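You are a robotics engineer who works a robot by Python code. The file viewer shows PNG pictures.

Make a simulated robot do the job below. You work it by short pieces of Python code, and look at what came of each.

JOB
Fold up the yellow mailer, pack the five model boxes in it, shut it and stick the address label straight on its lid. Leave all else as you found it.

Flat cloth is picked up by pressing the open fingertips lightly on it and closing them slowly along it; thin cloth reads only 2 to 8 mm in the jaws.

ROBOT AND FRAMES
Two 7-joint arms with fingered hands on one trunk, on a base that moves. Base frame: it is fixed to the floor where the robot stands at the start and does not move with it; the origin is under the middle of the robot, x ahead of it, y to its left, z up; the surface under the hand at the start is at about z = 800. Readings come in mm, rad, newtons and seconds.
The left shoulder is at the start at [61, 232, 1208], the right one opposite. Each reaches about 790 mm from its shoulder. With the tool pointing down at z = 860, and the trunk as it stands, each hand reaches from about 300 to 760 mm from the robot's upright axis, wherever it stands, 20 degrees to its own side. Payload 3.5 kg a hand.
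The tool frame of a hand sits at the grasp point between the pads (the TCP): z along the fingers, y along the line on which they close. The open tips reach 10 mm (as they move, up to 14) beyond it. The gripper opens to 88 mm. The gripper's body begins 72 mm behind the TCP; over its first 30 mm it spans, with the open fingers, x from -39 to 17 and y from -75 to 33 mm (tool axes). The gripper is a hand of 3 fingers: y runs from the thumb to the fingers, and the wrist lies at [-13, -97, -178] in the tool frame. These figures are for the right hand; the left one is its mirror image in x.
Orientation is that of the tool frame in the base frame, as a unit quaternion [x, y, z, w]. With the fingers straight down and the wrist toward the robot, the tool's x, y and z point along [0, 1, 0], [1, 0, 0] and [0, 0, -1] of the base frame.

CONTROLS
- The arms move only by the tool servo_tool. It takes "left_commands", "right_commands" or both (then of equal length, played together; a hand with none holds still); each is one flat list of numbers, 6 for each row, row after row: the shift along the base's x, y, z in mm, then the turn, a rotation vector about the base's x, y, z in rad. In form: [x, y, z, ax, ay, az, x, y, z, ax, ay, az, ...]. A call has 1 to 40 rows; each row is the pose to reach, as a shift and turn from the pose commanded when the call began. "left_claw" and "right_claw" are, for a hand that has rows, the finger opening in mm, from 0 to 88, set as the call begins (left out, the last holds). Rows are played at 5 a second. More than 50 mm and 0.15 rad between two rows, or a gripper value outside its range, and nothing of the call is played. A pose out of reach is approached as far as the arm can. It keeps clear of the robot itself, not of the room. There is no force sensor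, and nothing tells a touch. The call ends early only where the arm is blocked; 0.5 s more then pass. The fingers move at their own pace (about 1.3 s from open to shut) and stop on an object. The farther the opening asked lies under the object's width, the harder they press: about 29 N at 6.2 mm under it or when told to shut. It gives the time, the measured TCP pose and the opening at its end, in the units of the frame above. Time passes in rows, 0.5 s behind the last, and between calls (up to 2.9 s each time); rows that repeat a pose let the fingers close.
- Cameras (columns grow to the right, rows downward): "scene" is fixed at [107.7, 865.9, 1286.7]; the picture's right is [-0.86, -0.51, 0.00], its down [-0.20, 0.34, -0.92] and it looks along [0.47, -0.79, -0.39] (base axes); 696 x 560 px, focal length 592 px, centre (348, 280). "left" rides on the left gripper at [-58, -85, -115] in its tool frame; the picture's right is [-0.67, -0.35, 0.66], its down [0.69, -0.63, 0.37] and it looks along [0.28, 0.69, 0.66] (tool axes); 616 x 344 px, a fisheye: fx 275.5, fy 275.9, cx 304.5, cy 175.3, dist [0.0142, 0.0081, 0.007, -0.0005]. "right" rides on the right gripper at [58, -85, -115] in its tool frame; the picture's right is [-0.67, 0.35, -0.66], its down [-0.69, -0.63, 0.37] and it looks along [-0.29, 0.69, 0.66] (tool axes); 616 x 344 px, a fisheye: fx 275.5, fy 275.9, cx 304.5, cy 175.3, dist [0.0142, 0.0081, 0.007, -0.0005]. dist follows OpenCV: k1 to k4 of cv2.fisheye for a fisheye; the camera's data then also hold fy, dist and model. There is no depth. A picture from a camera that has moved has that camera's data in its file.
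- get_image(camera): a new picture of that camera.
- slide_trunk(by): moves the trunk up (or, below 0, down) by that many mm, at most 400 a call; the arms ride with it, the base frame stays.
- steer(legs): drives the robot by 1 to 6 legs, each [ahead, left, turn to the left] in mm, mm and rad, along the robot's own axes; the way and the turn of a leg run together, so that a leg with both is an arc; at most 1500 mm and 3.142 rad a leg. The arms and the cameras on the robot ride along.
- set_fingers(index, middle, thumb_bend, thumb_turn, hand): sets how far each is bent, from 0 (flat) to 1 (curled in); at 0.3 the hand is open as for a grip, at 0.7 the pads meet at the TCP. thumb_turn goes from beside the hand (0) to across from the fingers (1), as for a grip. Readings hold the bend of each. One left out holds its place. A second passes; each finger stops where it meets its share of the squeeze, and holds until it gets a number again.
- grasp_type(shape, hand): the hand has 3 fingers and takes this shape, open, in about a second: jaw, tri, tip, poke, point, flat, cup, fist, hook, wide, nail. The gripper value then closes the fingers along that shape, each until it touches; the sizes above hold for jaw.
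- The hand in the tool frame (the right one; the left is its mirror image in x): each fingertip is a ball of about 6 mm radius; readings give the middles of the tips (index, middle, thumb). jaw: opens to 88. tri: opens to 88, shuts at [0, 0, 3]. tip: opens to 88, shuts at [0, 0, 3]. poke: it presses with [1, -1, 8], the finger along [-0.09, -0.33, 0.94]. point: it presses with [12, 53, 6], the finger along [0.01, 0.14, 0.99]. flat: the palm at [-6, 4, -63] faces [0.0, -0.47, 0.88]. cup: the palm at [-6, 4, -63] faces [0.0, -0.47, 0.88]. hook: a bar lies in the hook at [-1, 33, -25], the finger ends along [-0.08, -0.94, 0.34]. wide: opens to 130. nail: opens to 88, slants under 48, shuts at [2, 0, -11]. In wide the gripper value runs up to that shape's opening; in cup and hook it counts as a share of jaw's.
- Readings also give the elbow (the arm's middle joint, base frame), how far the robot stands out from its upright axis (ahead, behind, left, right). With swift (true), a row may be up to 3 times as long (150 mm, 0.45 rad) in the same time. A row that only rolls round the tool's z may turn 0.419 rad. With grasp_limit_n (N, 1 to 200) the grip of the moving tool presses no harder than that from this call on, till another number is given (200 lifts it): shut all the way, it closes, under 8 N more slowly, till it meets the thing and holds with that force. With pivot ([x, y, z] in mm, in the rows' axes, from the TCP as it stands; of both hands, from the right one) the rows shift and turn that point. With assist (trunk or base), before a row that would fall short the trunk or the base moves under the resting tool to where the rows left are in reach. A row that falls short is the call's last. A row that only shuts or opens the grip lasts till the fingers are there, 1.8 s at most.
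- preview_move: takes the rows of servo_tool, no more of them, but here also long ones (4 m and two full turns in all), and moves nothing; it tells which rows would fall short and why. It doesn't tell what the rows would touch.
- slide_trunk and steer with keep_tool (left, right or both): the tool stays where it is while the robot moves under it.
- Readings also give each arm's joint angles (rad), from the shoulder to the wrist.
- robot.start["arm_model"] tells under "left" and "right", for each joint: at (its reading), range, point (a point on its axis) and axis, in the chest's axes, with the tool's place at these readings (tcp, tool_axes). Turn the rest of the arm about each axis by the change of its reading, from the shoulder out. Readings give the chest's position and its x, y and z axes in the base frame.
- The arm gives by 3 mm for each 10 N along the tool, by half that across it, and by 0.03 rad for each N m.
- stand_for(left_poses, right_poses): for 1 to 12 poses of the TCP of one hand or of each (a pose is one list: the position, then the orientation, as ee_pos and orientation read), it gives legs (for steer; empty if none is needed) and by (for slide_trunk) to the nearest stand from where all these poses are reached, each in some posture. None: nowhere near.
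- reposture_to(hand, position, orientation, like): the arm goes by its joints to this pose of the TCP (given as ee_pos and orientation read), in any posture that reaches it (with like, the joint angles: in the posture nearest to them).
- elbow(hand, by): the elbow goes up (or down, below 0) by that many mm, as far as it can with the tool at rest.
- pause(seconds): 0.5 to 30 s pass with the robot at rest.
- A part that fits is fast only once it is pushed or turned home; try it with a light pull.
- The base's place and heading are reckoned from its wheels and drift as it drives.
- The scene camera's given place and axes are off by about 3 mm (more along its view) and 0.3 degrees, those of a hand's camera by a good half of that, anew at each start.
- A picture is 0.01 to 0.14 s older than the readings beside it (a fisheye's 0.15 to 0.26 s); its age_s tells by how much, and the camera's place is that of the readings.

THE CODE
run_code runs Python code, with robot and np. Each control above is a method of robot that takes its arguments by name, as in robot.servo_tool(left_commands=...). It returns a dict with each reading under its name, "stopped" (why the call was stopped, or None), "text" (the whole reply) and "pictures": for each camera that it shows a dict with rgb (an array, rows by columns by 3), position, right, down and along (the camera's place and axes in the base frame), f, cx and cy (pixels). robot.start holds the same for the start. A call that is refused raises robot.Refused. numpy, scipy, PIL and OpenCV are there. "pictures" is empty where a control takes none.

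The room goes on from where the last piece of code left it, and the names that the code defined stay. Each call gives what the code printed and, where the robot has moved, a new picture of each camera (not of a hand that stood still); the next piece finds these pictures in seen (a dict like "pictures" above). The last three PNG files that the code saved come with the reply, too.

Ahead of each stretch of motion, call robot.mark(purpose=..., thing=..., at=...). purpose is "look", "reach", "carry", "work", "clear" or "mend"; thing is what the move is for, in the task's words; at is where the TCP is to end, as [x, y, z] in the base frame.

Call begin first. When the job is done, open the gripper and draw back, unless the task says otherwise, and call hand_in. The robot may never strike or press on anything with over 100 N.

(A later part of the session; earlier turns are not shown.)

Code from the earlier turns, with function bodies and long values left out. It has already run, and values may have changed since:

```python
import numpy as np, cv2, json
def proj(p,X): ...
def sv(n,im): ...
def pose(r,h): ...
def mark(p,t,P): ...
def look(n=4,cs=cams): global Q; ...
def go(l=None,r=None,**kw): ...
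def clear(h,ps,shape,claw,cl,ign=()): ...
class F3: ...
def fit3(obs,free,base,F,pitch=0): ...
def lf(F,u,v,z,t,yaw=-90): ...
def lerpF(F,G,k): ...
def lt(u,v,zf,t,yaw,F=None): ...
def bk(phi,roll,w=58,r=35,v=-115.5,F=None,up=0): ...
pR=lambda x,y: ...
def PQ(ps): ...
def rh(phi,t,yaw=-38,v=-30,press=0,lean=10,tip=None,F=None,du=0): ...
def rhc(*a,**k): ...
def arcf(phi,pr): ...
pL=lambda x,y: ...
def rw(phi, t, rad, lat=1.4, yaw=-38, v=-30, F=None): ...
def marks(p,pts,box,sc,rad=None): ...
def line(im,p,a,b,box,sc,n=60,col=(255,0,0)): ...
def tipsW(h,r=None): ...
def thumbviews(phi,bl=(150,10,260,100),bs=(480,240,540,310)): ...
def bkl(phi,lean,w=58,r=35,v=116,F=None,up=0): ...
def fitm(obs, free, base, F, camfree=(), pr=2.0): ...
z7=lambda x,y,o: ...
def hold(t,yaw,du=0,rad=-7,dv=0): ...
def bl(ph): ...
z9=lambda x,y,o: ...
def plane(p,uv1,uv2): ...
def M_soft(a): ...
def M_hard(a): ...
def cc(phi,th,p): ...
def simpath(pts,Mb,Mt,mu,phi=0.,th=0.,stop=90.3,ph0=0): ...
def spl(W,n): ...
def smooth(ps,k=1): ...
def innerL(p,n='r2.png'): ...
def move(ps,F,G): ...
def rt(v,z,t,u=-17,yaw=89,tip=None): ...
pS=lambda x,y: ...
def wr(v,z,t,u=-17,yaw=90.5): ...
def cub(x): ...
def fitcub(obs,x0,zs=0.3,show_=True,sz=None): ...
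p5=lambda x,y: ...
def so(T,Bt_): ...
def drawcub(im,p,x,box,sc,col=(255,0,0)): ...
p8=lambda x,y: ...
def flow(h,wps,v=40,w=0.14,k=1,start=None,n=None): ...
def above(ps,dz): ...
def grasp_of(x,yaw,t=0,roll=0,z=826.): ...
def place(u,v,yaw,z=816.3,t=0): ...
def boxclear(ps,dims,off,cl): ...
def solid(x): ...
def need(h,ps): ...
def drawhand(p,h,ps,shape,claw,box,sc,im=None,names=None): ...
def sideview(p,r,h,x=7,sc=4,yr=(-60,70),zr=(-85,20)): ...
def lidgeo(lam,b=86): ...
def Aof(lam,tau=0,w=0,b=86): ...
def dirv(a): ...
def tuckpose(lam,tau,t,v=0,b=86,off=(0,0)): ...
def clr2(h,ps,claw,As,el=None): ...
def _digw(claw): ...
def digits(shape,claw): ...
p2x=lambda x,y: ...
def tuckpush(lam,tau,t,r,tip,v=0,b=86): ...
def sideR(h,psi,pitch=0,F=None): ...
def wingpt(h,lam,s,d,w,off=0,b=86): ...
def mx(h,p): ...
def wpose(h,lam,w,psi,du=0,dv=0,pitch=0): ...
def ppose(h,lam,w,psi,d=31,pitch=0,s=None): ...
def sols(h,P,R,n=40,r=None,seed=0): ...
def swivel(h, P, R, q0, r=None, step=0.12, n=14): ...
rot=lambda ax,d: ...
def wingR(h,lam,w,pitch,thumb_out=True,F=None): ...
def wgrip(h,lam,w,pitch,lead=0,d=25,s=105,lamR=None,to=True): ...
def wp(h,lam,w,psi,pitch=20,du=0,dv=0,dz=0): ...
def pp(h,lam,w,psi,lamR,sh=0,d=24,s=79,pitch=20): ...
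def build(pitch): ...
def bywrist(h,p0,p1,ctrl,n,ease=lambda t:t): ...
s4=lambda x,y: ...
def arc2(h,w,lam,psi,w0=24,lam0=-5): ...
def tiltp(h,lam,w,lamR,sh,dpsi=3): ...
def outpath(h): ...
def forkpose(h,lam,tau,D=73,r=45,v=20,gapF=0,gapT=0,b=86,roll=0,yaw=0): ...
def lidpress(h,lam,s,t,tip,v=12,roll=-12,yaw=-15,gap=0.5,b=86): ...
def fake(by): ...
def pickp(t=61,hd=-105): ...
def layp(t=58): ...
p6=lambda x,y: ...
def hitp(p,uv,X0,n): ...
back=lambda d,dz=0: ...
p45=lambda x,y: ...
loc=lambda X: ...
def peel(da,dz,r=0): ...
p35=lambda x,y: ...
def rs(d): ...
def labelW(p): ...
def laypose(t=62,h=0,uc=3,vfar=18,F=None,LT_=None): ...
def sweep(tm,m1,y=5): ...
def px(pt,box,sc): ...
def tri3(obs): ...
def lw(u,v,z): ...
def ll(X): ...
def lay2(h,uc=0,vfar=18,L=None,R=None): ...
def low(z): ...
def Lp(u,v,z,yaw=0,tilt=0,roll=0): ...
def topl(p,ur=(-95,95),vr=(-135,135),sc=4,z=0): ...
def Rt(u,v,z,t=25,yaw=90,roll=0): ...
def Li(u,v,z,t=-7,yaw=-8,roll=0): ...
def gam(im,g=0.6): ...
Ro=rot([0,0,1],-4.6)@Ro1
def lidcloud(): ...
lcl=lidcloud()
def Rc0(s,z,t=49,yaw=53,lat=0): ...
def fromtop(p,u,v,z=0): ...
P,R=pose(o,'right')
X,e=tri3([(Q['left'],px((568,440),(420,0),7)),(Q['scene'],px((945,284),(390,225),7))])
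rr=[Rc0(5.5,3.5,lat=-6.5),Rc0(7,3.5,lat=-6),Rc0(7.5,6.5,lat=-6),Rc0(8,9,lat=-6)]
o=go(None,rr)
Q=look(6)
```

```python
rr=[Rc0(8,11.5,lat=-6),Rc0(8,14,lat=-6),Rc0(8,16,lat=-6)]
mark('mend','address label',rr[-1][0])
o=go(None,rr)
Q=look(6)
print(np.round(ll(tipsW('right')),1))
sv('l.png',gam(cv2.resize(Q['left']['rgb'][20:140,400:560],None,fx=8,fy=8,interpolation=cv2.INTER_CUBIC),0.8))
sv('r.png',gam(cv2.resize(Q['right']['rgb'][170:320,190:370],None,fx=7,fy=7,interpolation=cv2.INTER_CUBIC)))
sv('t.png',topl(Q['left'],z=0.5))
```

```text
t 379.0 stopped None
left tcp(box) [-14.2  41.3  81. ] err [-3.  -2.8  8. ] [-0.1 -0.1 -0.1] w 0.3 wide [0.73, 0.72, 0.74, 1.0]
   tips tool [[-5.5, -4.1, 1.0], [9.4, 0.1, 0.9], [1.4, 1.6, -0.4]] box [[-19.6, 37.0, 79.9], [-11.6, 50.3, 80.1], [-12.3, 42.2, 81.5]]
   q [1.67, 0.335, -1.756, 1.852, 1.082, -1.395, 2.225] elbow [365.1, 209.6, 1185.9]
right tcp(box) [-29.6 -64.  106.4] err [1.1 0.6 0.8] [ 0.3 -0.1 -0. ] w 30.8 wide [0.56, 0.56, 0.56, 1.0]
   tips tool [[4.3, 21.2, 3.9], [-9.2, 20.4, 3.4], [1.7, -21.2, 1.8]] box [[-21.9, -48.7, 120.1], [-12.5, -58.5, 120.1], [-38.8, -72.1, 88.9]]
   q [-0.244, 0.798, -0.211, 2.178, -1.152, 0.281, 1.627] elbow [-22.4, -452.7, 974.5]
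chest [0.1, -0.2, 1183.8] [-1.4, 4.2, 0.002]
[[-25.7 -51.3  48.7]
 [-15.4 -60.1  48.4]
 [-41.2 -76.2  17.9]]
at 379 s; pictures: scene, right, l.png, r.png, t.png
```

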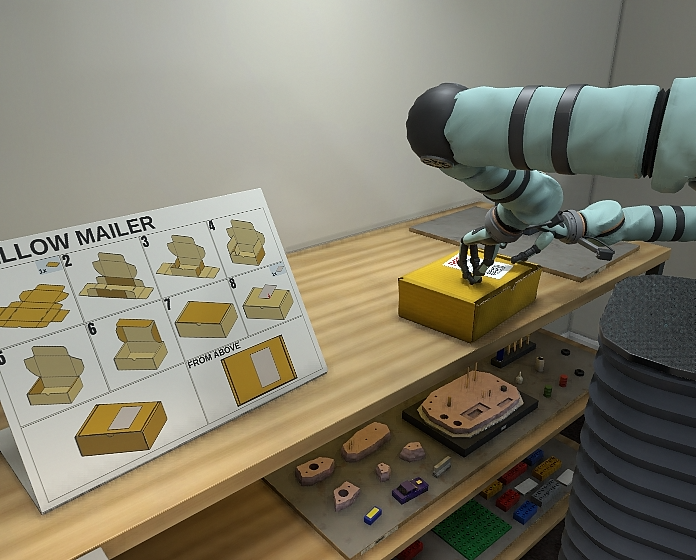

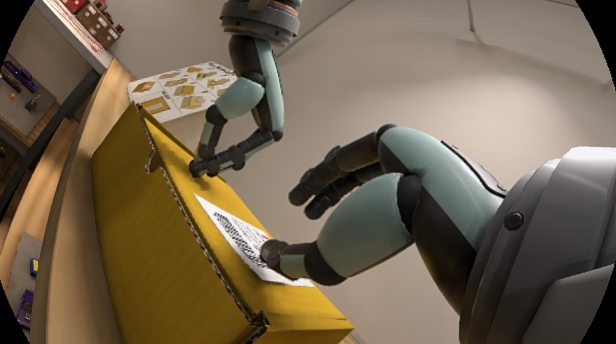

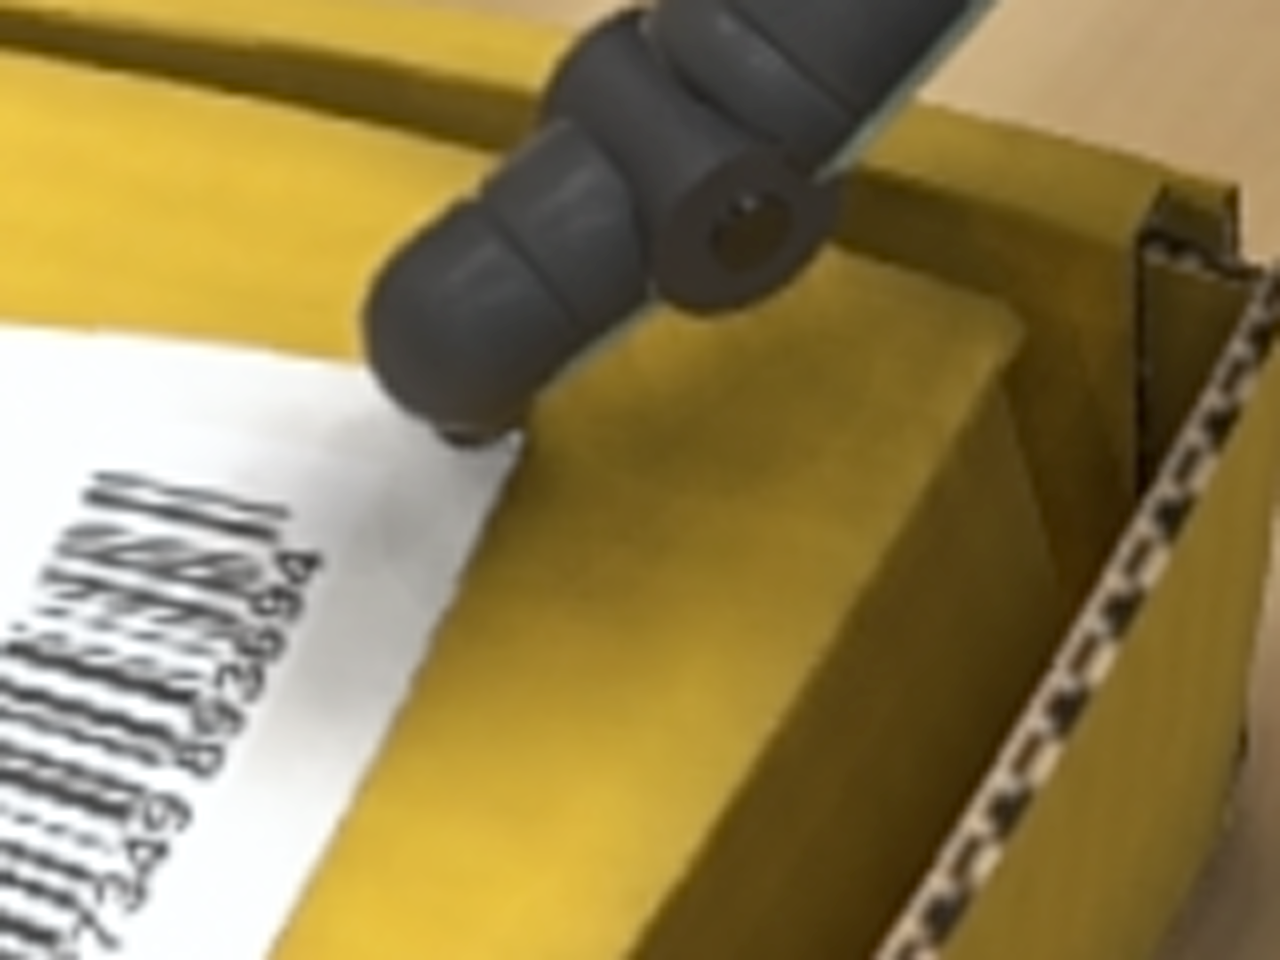

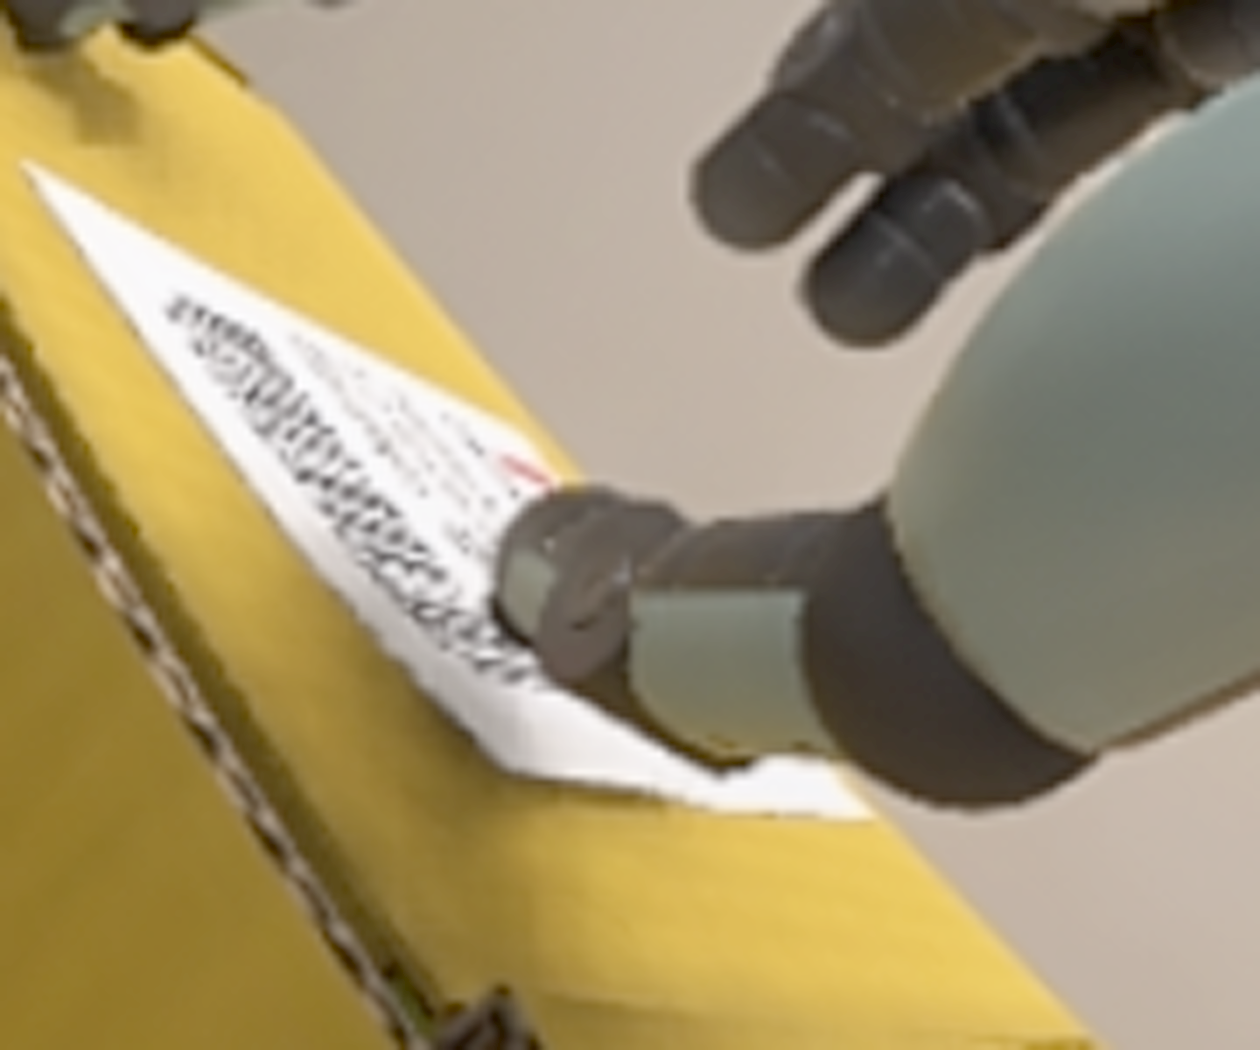

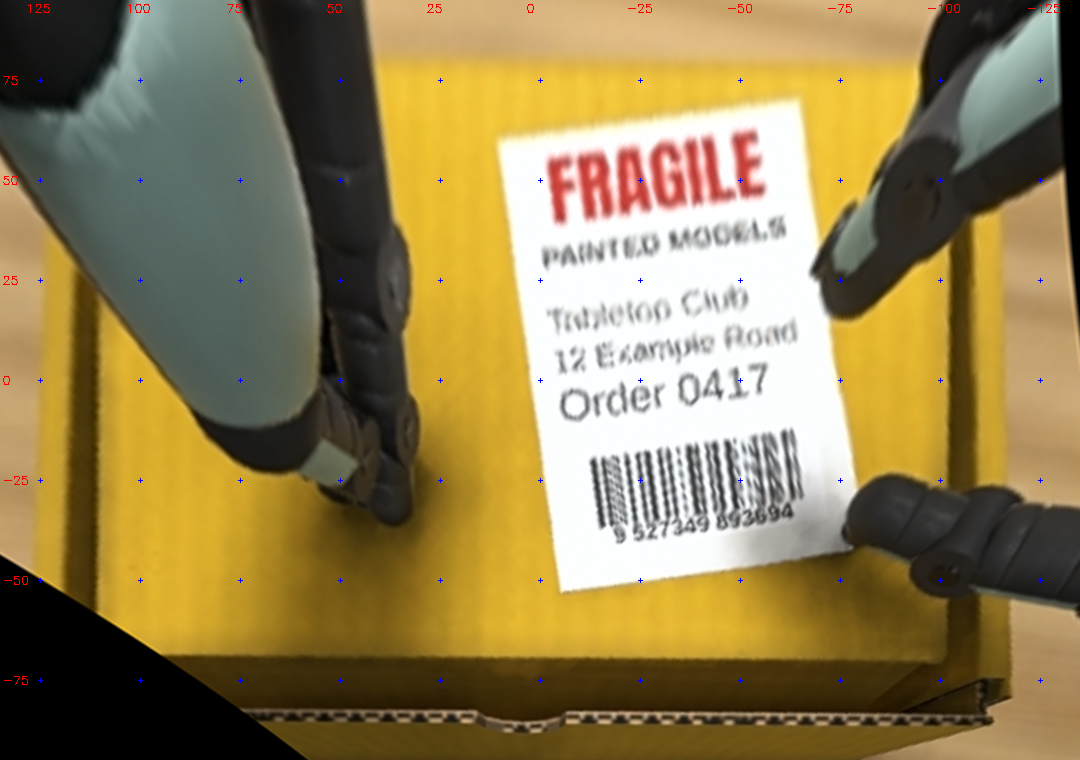

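```python
Q=look(10)
def pin(p,c,up,half,n=1100):
    # straight pinhole view of camera p about the point c
    o_=np.array(p['position']); z=c-o_; d=np.linalg.norm(z); z/=d; x=np.cross(z,up); x/=np.linalg.norm(x); y=np.cross(z,x)
    a=np.linspace(-half[0],half[0],n); b=np.linspace(-half[1],half[1],int(n*half[1]/half[0])); A_,B_=np.meshgrid(a,b)
    uv=proj(p,c+A_[...,None]*x+B_[...,None]*y).astype(np.float32)
    return cv2.remap(p['rgb'],uv[...,0],uv[...,1],cv2.INTER_CUBIC)
sv('r.png',gam(pin(Q['right'],lw(-40,-70,2),Ro[:,2],(62,22),1400),0.7))
sv('s.png',gam(pin(Q['scene'],lw(-30,-60,2),Ro[:,2],(60,35),1200),0.9))
sv('l.png',gam(pin(Q['left'],lw(-35,-70,2),Ro[:,2],(45,35),1100),1))
```

```text
at 379 s; pictures: r.png, s.png, l.png
```

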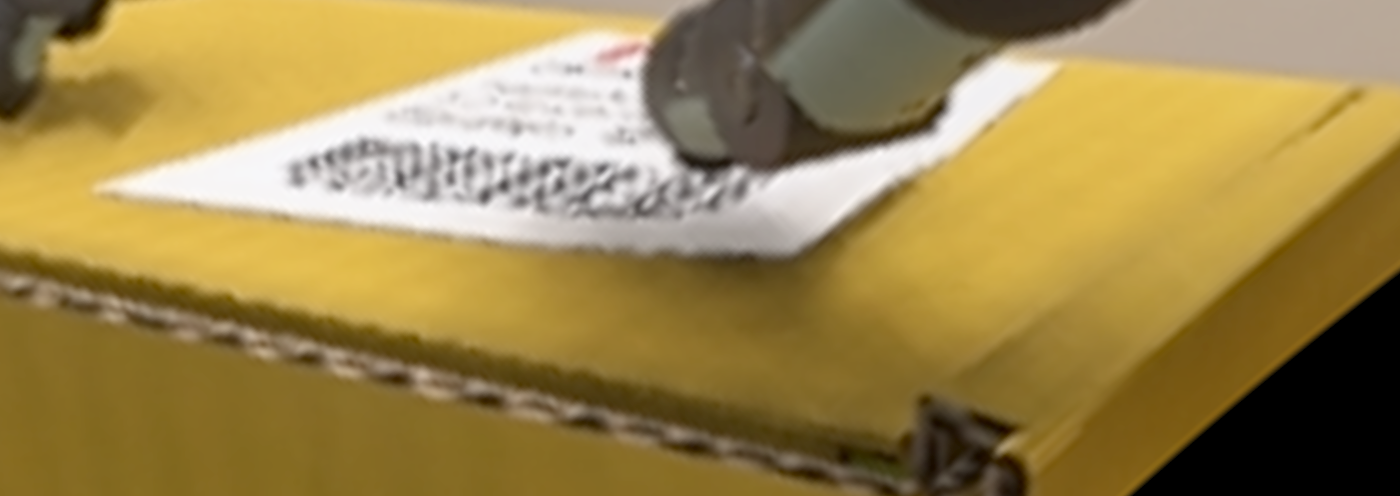

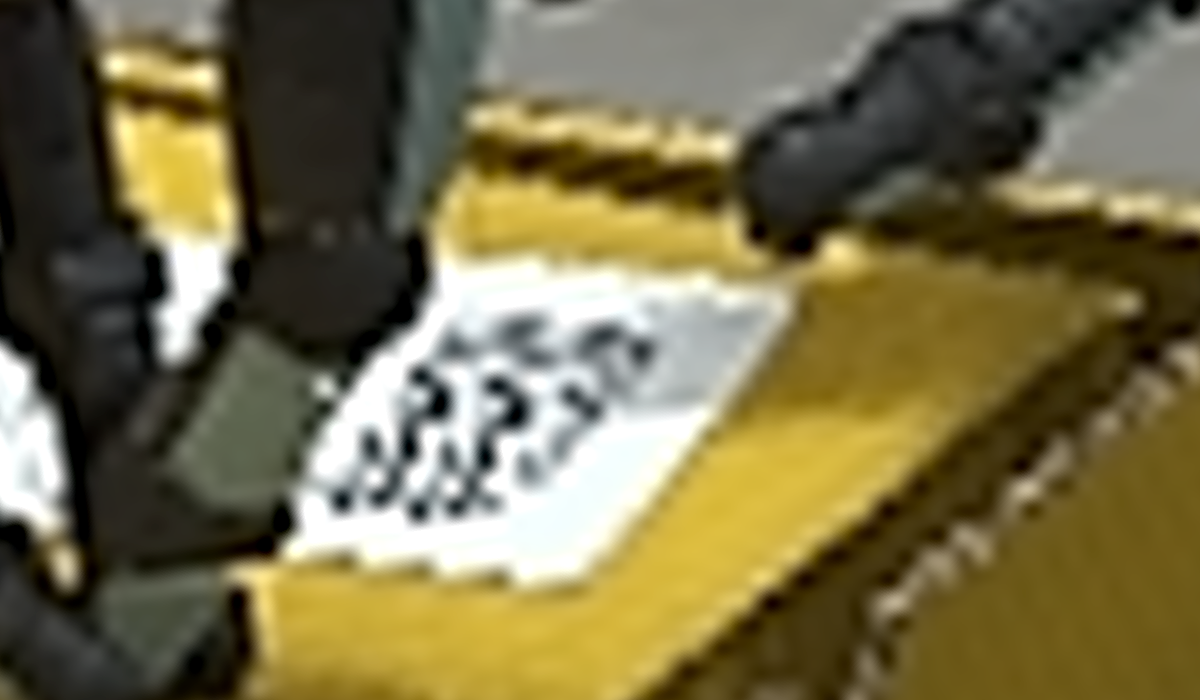

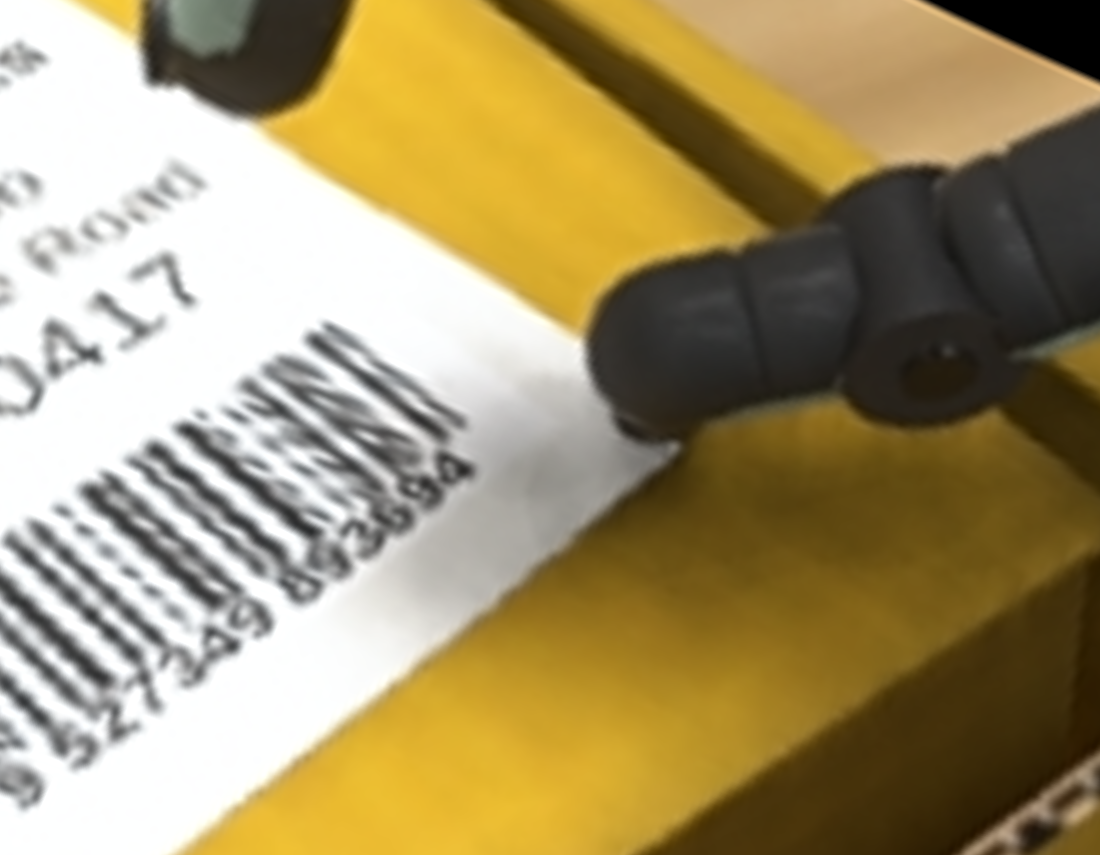

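```python
arc=lambda z: 5.5+17.7-np.sqrt(17.7**2-max(z-6,0)**2)
rr=[Rc0(-1,15,lat=-5),Rc0(-4,9,lat=-5),Rc0(-3,5,lat=-5),Rc0(1.5,5,lat=-5),Rc0(5.5,5,lat=-5)]+[Rc0(arc(z),z,lat=-5) for z in (8,11,14,17,19.5)]
mark('mend','address label',rr[-1][0])
o=go(None,rr)
Q=look(6)
print(np.round(ll(tipsW('right')),1))
def views():
    sv('r.png',gam(pin(Q['right'],lw(-40,-70,8),Ro[:,2],(62,30),1300),0.7))
    sv('s.png',gam(pin(Q['scene'],lw(-20,-50,8),Ro[:,2],(80,45),1100),0.9))
    sv('l.png',gam(pin(Q['left'],lw(-30,-62,5),Ro[:,2],(55,42),1100),0.9))
views()
```

```text
t 382.2 stopped None
left tcp(box) [-12.   41.1  80.3] err [-0.7 -2.9  7.3] [-0.1 -0.2 -0.1] w 0.3 wide [0.73, 0.72, 0.74, 1.0]
   tips tool [[-5.5, -4.1, 1.0], [9.4, 0.1, 0.9], [1.4, 1.6, -0.4]] box [[-17.3, 36.9, 79.1], [-9.3, 50.1, 79.4], [-10.1, 42.0, 80.8]]
   q [1.672, 0.337, -1.756, 1.852, 1.082, -1.395, 2.224] elbow [365.1, 209.6, 1185.9]
right tcp(box) [-28.  -60.3 108.8] err [ 1.   0.8 -0.3] [ 0.2 -0.1 -0. ] w 31.1 wide [0.56, 0.56, 0.56, 1.0]
   tips tool [[4.3, 21.2, 3.9], [-9.2, 20.4, 3.4], [-1.1, -21.7, 2.2]] box [[-20.3, -45.0, 122.5], [-10.9, -54.7, 122.5], [-35.1, -70.4, 90.7]]
   q [-0.232, 0.808, -0.22, 2.19, -1.197, 0.26, 1.693] elbow [-20.5, -454.2, 975.5]
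chest [0.2, -1.4, 1184.2] [-1.4, 4.1, 0.002]
[[-24.3 -47.5  51. ]
 [-14.1 -56.3  50.7]
 [-37.7 -74.1  19.7]]
at 382 s; pictures: scene, right, r.png, s.png, l.png
```

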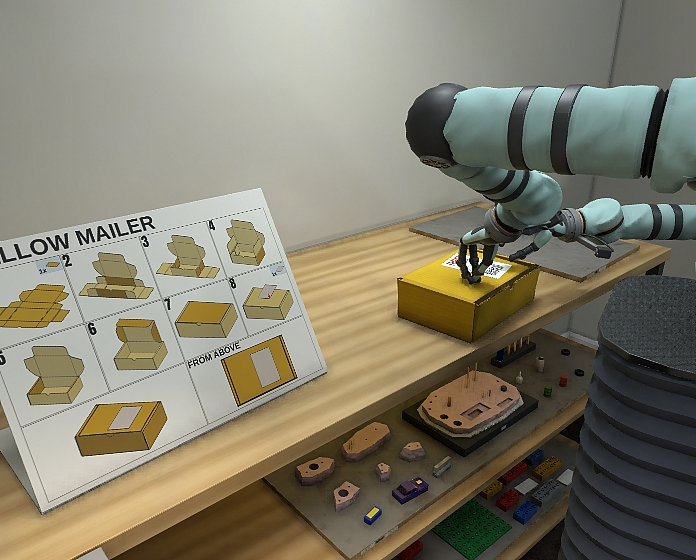

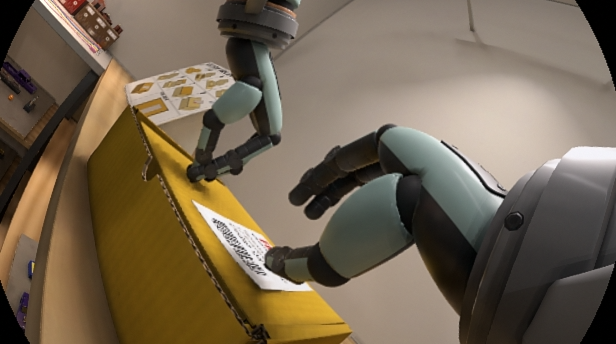

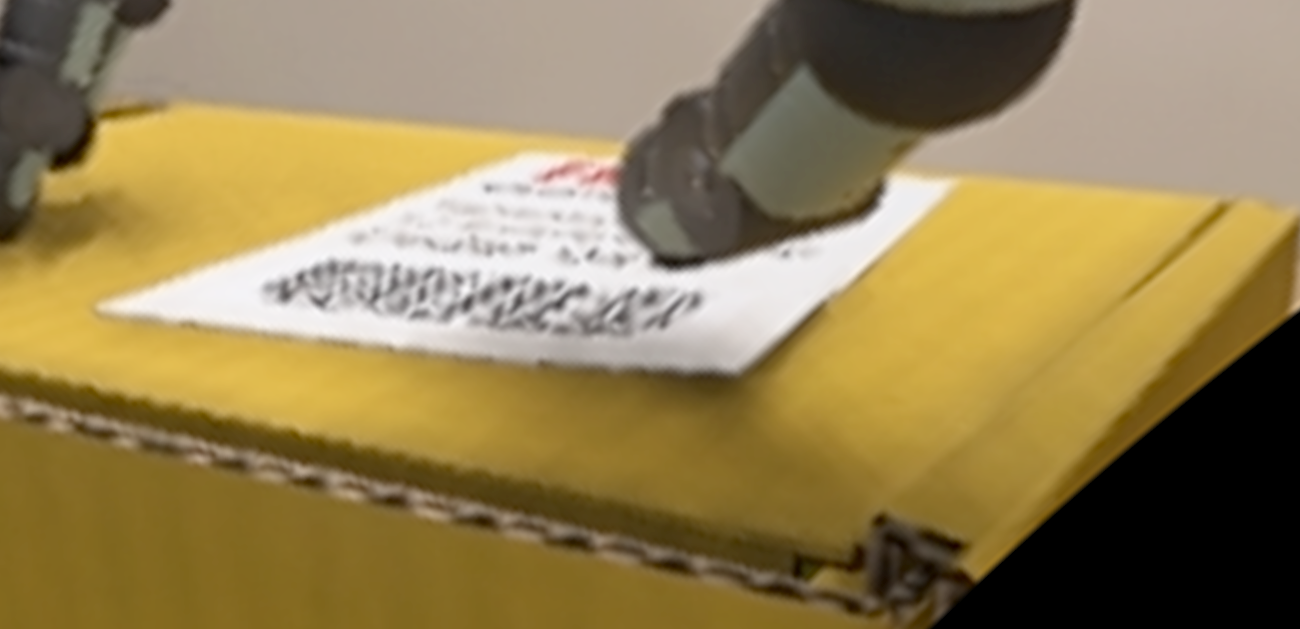

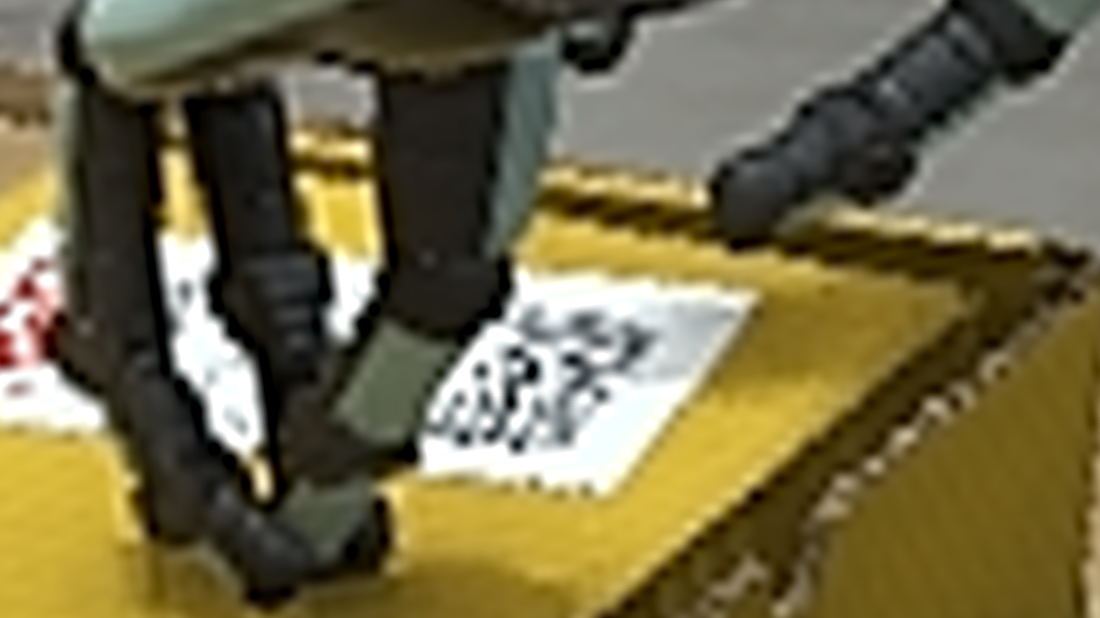

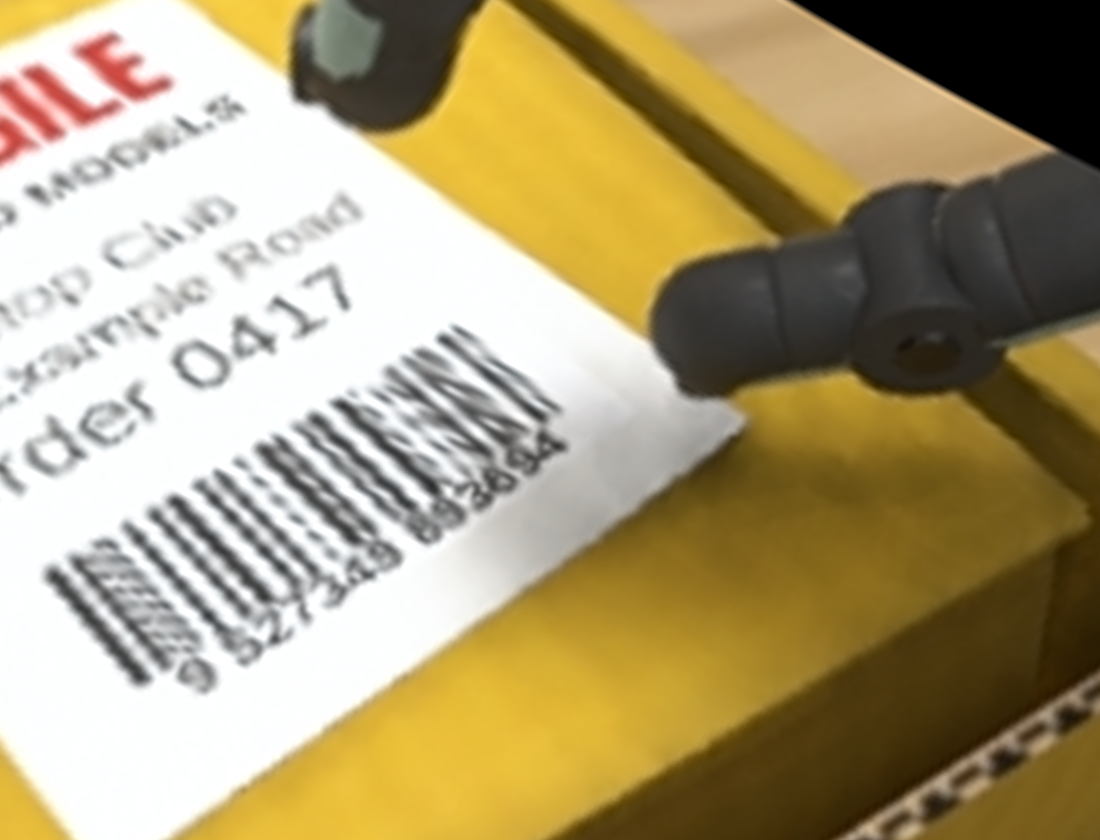

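```python
def unpin(p,c,half,n,xy,up=None):
    up=Ro[:,2] if up is None else up
    o_=np.array(p['position']); z=c-o_; z/=np.linalg.norm(z); x=np.cross(z,up); x/=np.linalg.norm(x); y=np.cross(z,x)
    k=2*half[0]/(n-1); return proj(p,c+(xy[0]*k-half[0])*x+(xy[1]*k-half[1])*y)
def T2(l,r): 
    X,e=tri3([(Q['left'],unpin(Q['left'],lw(-30,-62,5),(55,42),1100,l)),(Q['right'],unpin(Q['right'],lw(-40,-70,8),(62,30),1300,r))]); return X,e
X,e=T2((747,424),(738,378)); print('corner',np.round(ll(X),1),e); Xc=X
X,e=T2((690,392),(655,262)); print('nail corner',np.round(ll(X),1),e)
P,R=pose(o,'right'); print(np.round((X-P)@R,1))
sv('t.png',topl(Q['left'],z=0.5))
Tm=tipsW('right')
sv('l.png',gam(pin(Q['left'],Tm[2],Ro[:,2],(25,20),900),0.55))
sv('s.png',gam(pin(Q['left'],Tm[0],Ro[:,2],(25,20),900),0.55))
```

```text
corner [-39.8 -79.5   3.1] [0.0, 0.0]
nail corner [-40.7 -70.9  13.3] [0.0, 0.1]
[  3.2 -26.    6.9]
at 382 s; pictures: t.png, l.png, s.png
```

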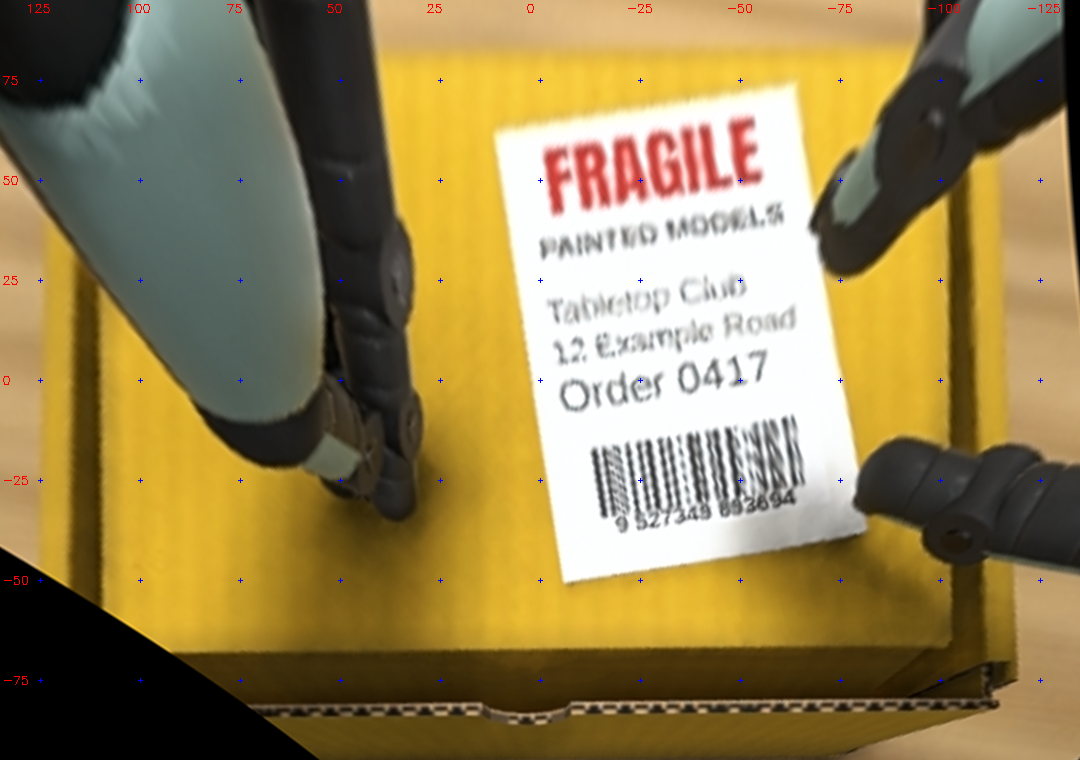

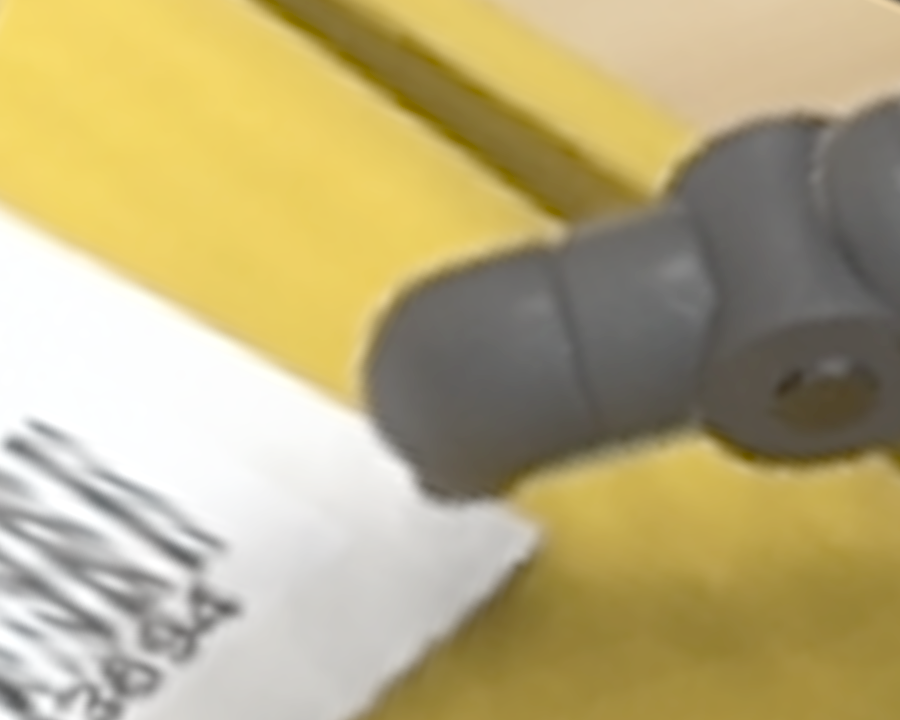

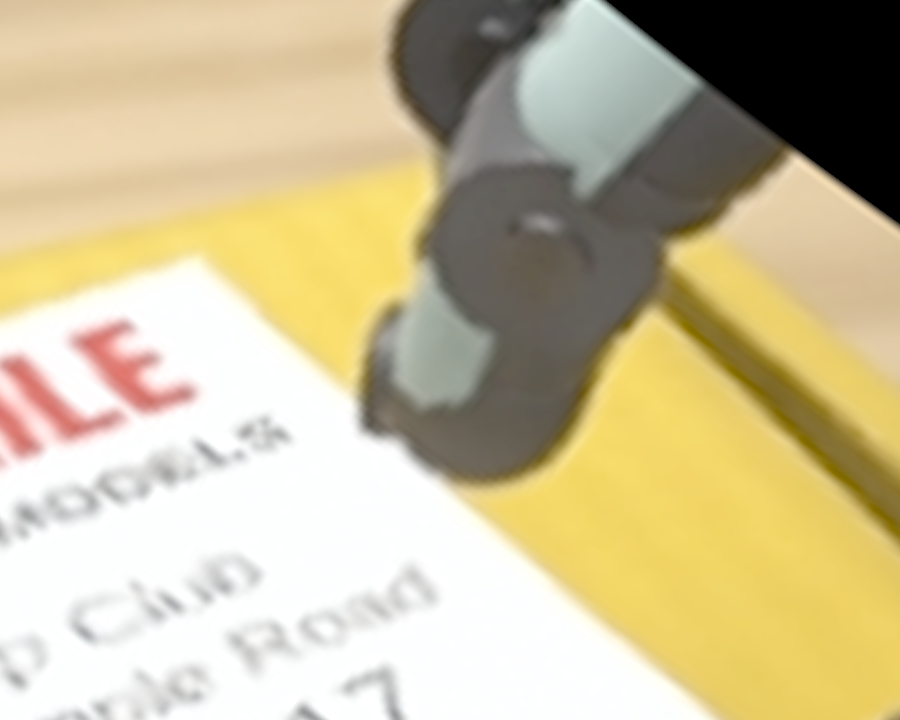

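```python
rr=[Rc0(3,17,lat=-7),Rc0(-3,12,lat=-7.7),Rc0(-3,6.3,lat=-7.7),Rc0(0.5,6.3,lat=-7.7),Rc0(3.5,6.3,lat=-7.7)]
mark('mend','address label',rr[-1][0])
o=go(None,rr)
Q=look(8)
print(np.round(ll(tipsW('right')),1))
def views():
    sv('r.png',gam(pin(Q['right'],lw(-40,-75,6),Ro[:,2],(40,22),1200),0.6))
    sv('l.png',gam(pin(Q['left'],lw(-36,-72,5),Ro[:,2],(35,26),1000),0.7))
views()
```

```text
t 383.6 stopped None
left tcp(box) [-12.1  41.1  80.3] err [-0.8 -2.9  7.3] [-0.1 -0.3 -0.1] w 0.3 wide [0.73, 0.72, 0.75, 1.0]
   tips tool [[-5.5, -4.1, 1.0], [9.4, 0.1, 0.9], [1.4, 1.6, -0.4]] box [[-17.4, 36.9, 79.1], [-9.4, 50.1, 79.5], [-10.2, 42.0, 80.8]]
   q [1.672, 0.337, -1.756, 1.85, 1.08, -1.395, 2.224] elbow [365.1, 209.6, 1185.9]
right tcp(box) [-32.8 -68.6  94.9] err [-0.6  0.5 -1. ] [0.2 0.  0. ] w 29.1 wide [0.56, 0.56, 0.58, 1.0]
   tips tool [[4.3, 21.2, 3.9], [-9.2, 20.4, 3.4], [0.1, -19.7, 2.8]] box [[-25.0, -53.2, 108.6], [-15.6, -63.0, 108.6], [-39.6, -76.5, 78.0]]
   q [-0.269, 0.744, -0.178, 2.152, -1.176, 0.353, 1.58] elbow [-34.5, -437.2, 964.8]
chest [-0.2, -1.4, 1184.2] [-1.4, 4.1, 0.002]
[[-28.7 -56.1  37.3]
 [-18.5 -64.9  36.9]
 [-42.  -80.6   7. ]]
at 384 s; pictures: scene, right, r.png, l.png
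```

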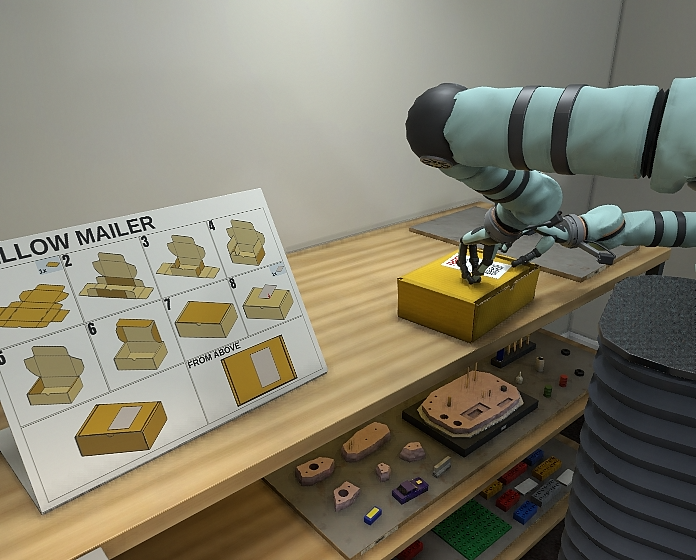

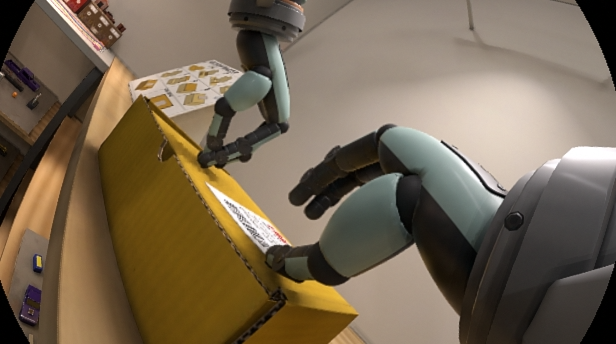

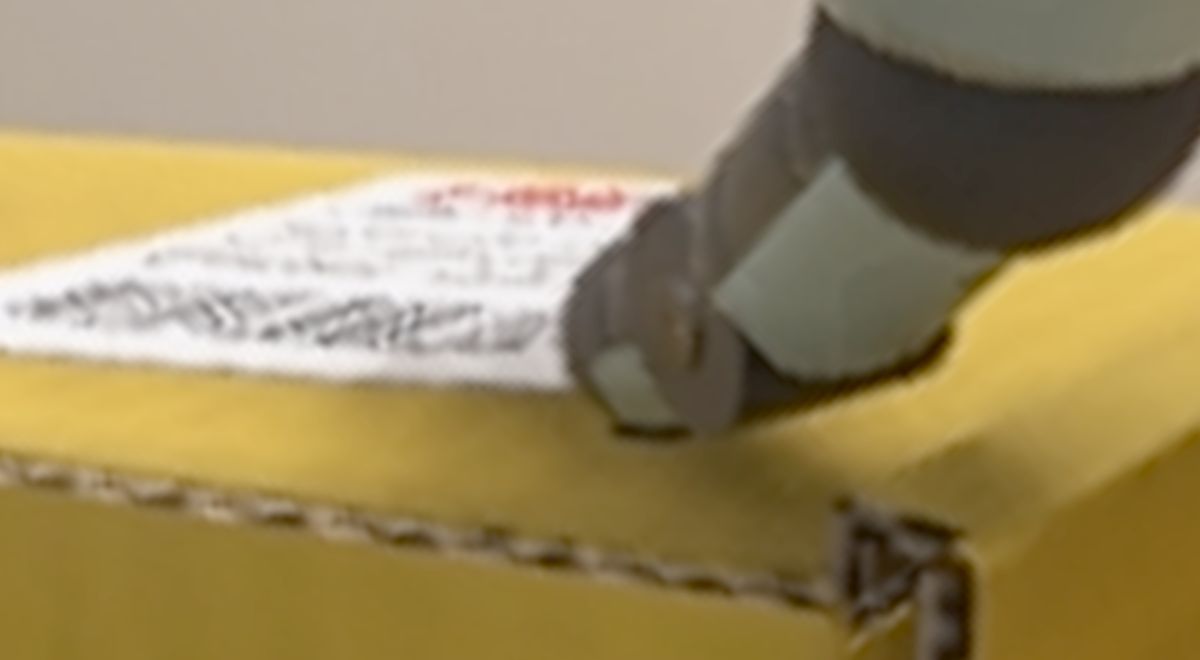

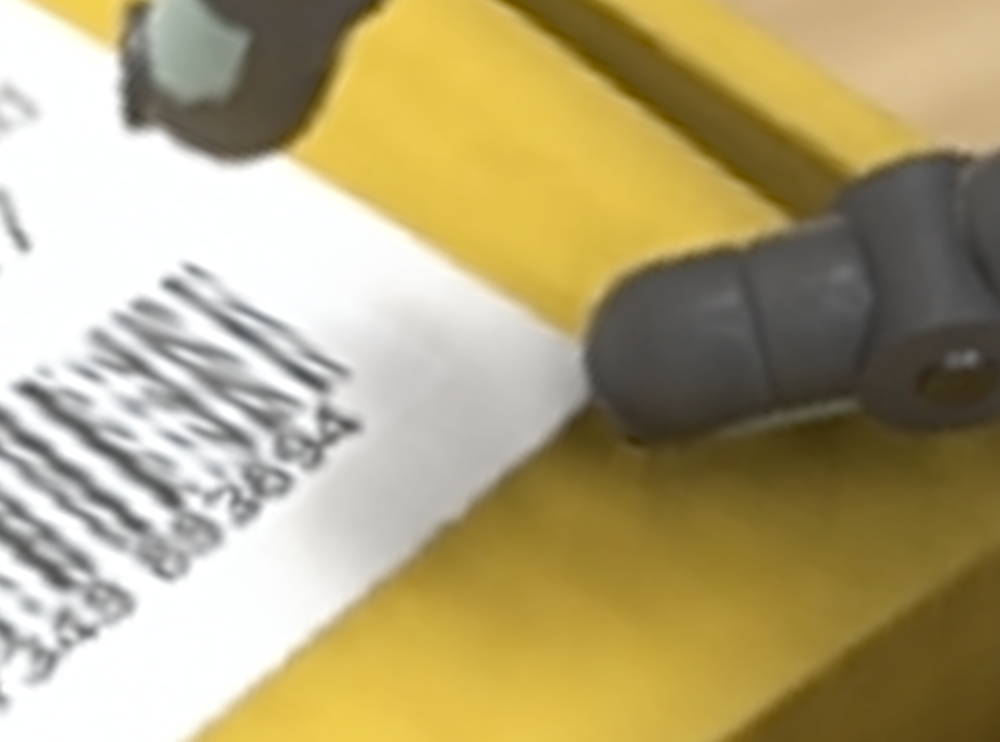

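```python
rr=[Rc0(4.5,8,lat=-7.2),Rc0(5,10,lat=-7.2)]
mark('mend','address label',rr[-1][0])
o=go(None,rr,quiet=True)
Q=look(8)
print(np.round(ll(tipsW('right')),1),o['right_bend'],o['right_fingertips'])
views()
```

```text
[[-25.6 -54.3  42. ]
 [-15.3 -63.2  41.7]
 [-39.8 -80.3   8.8]] [0.56, 0.56, 0.56, 1.0] [[4.3, 21.2, 3.9], [-9.2, 20.4, 3.4], [0.1, -23.1, 3.5]]
at 384 s; pictures: scene, r.png, l.png
```

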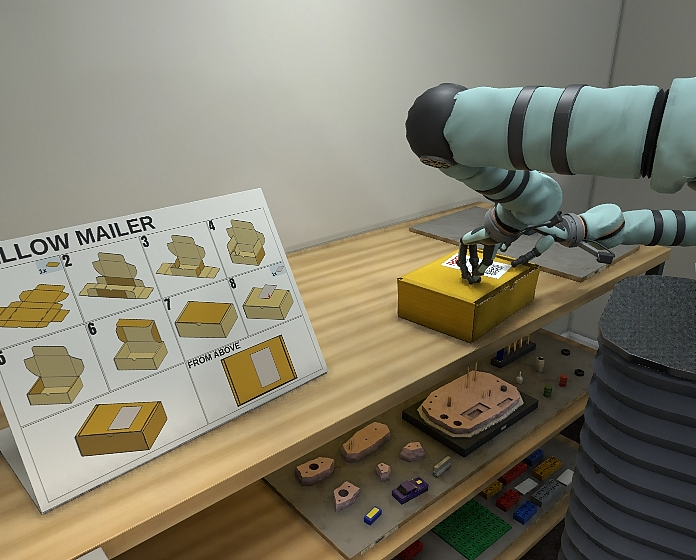

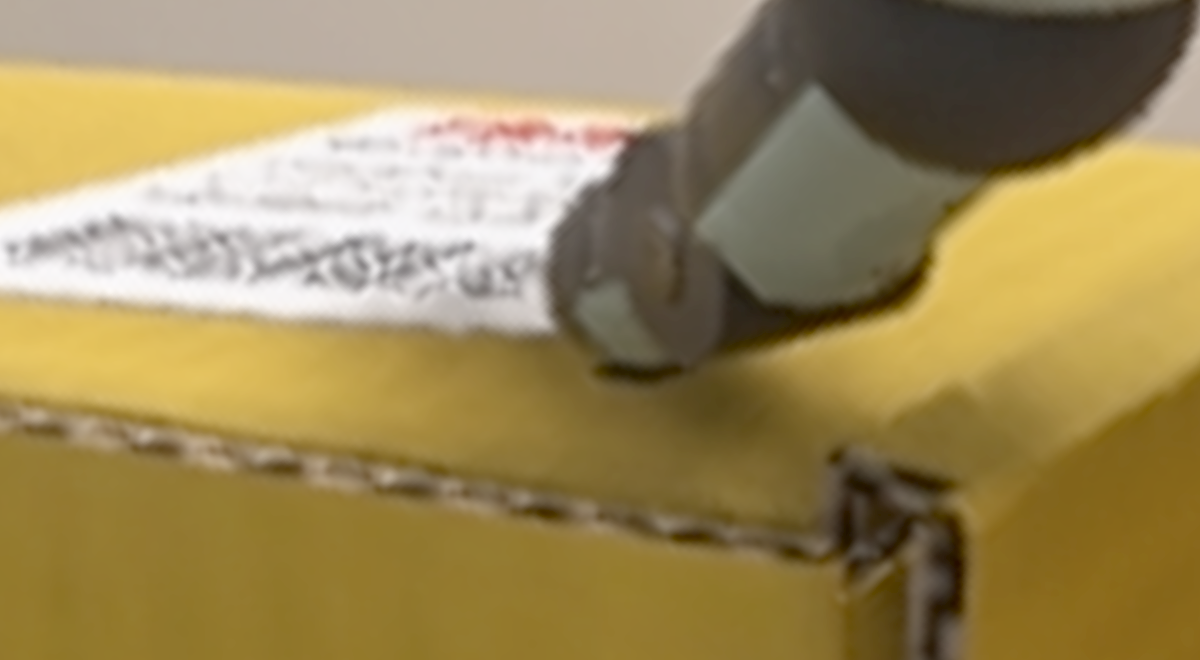

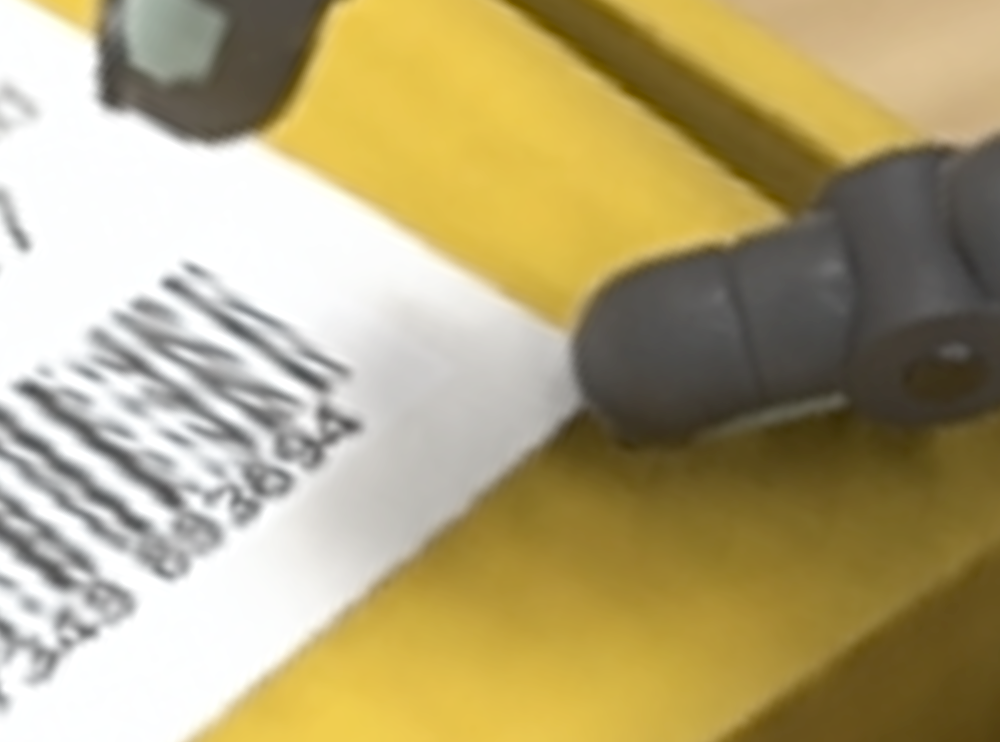

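```python
Rprev=Q['right']['rgb'].copy()
rr=[Rc0(6,11.5,lat=-7.2),Rc0(7,13,lat=-7.2)]
mark('mend','address label',rr[-1][0])
o=go(None,rr,quiet=True)
Q=look(8)
print(np.round(ll(tipsW('right')),1),o['right_bend'],o['right_fingertips'])
views()
```

```text
[[-25.3 -52.8  45.2]
 [-15.  -61.6  44.9]
 [-40.7 -80.4  11.3]] [0.56, 0.56, 0.55, 1.0] [[4.3, 21.2, 3.9], [-9.2, 20.4, 3.4], [0.0, -25.0, 2.4]]
at 385 s; pictures: scene, right, r.png, l.png
```

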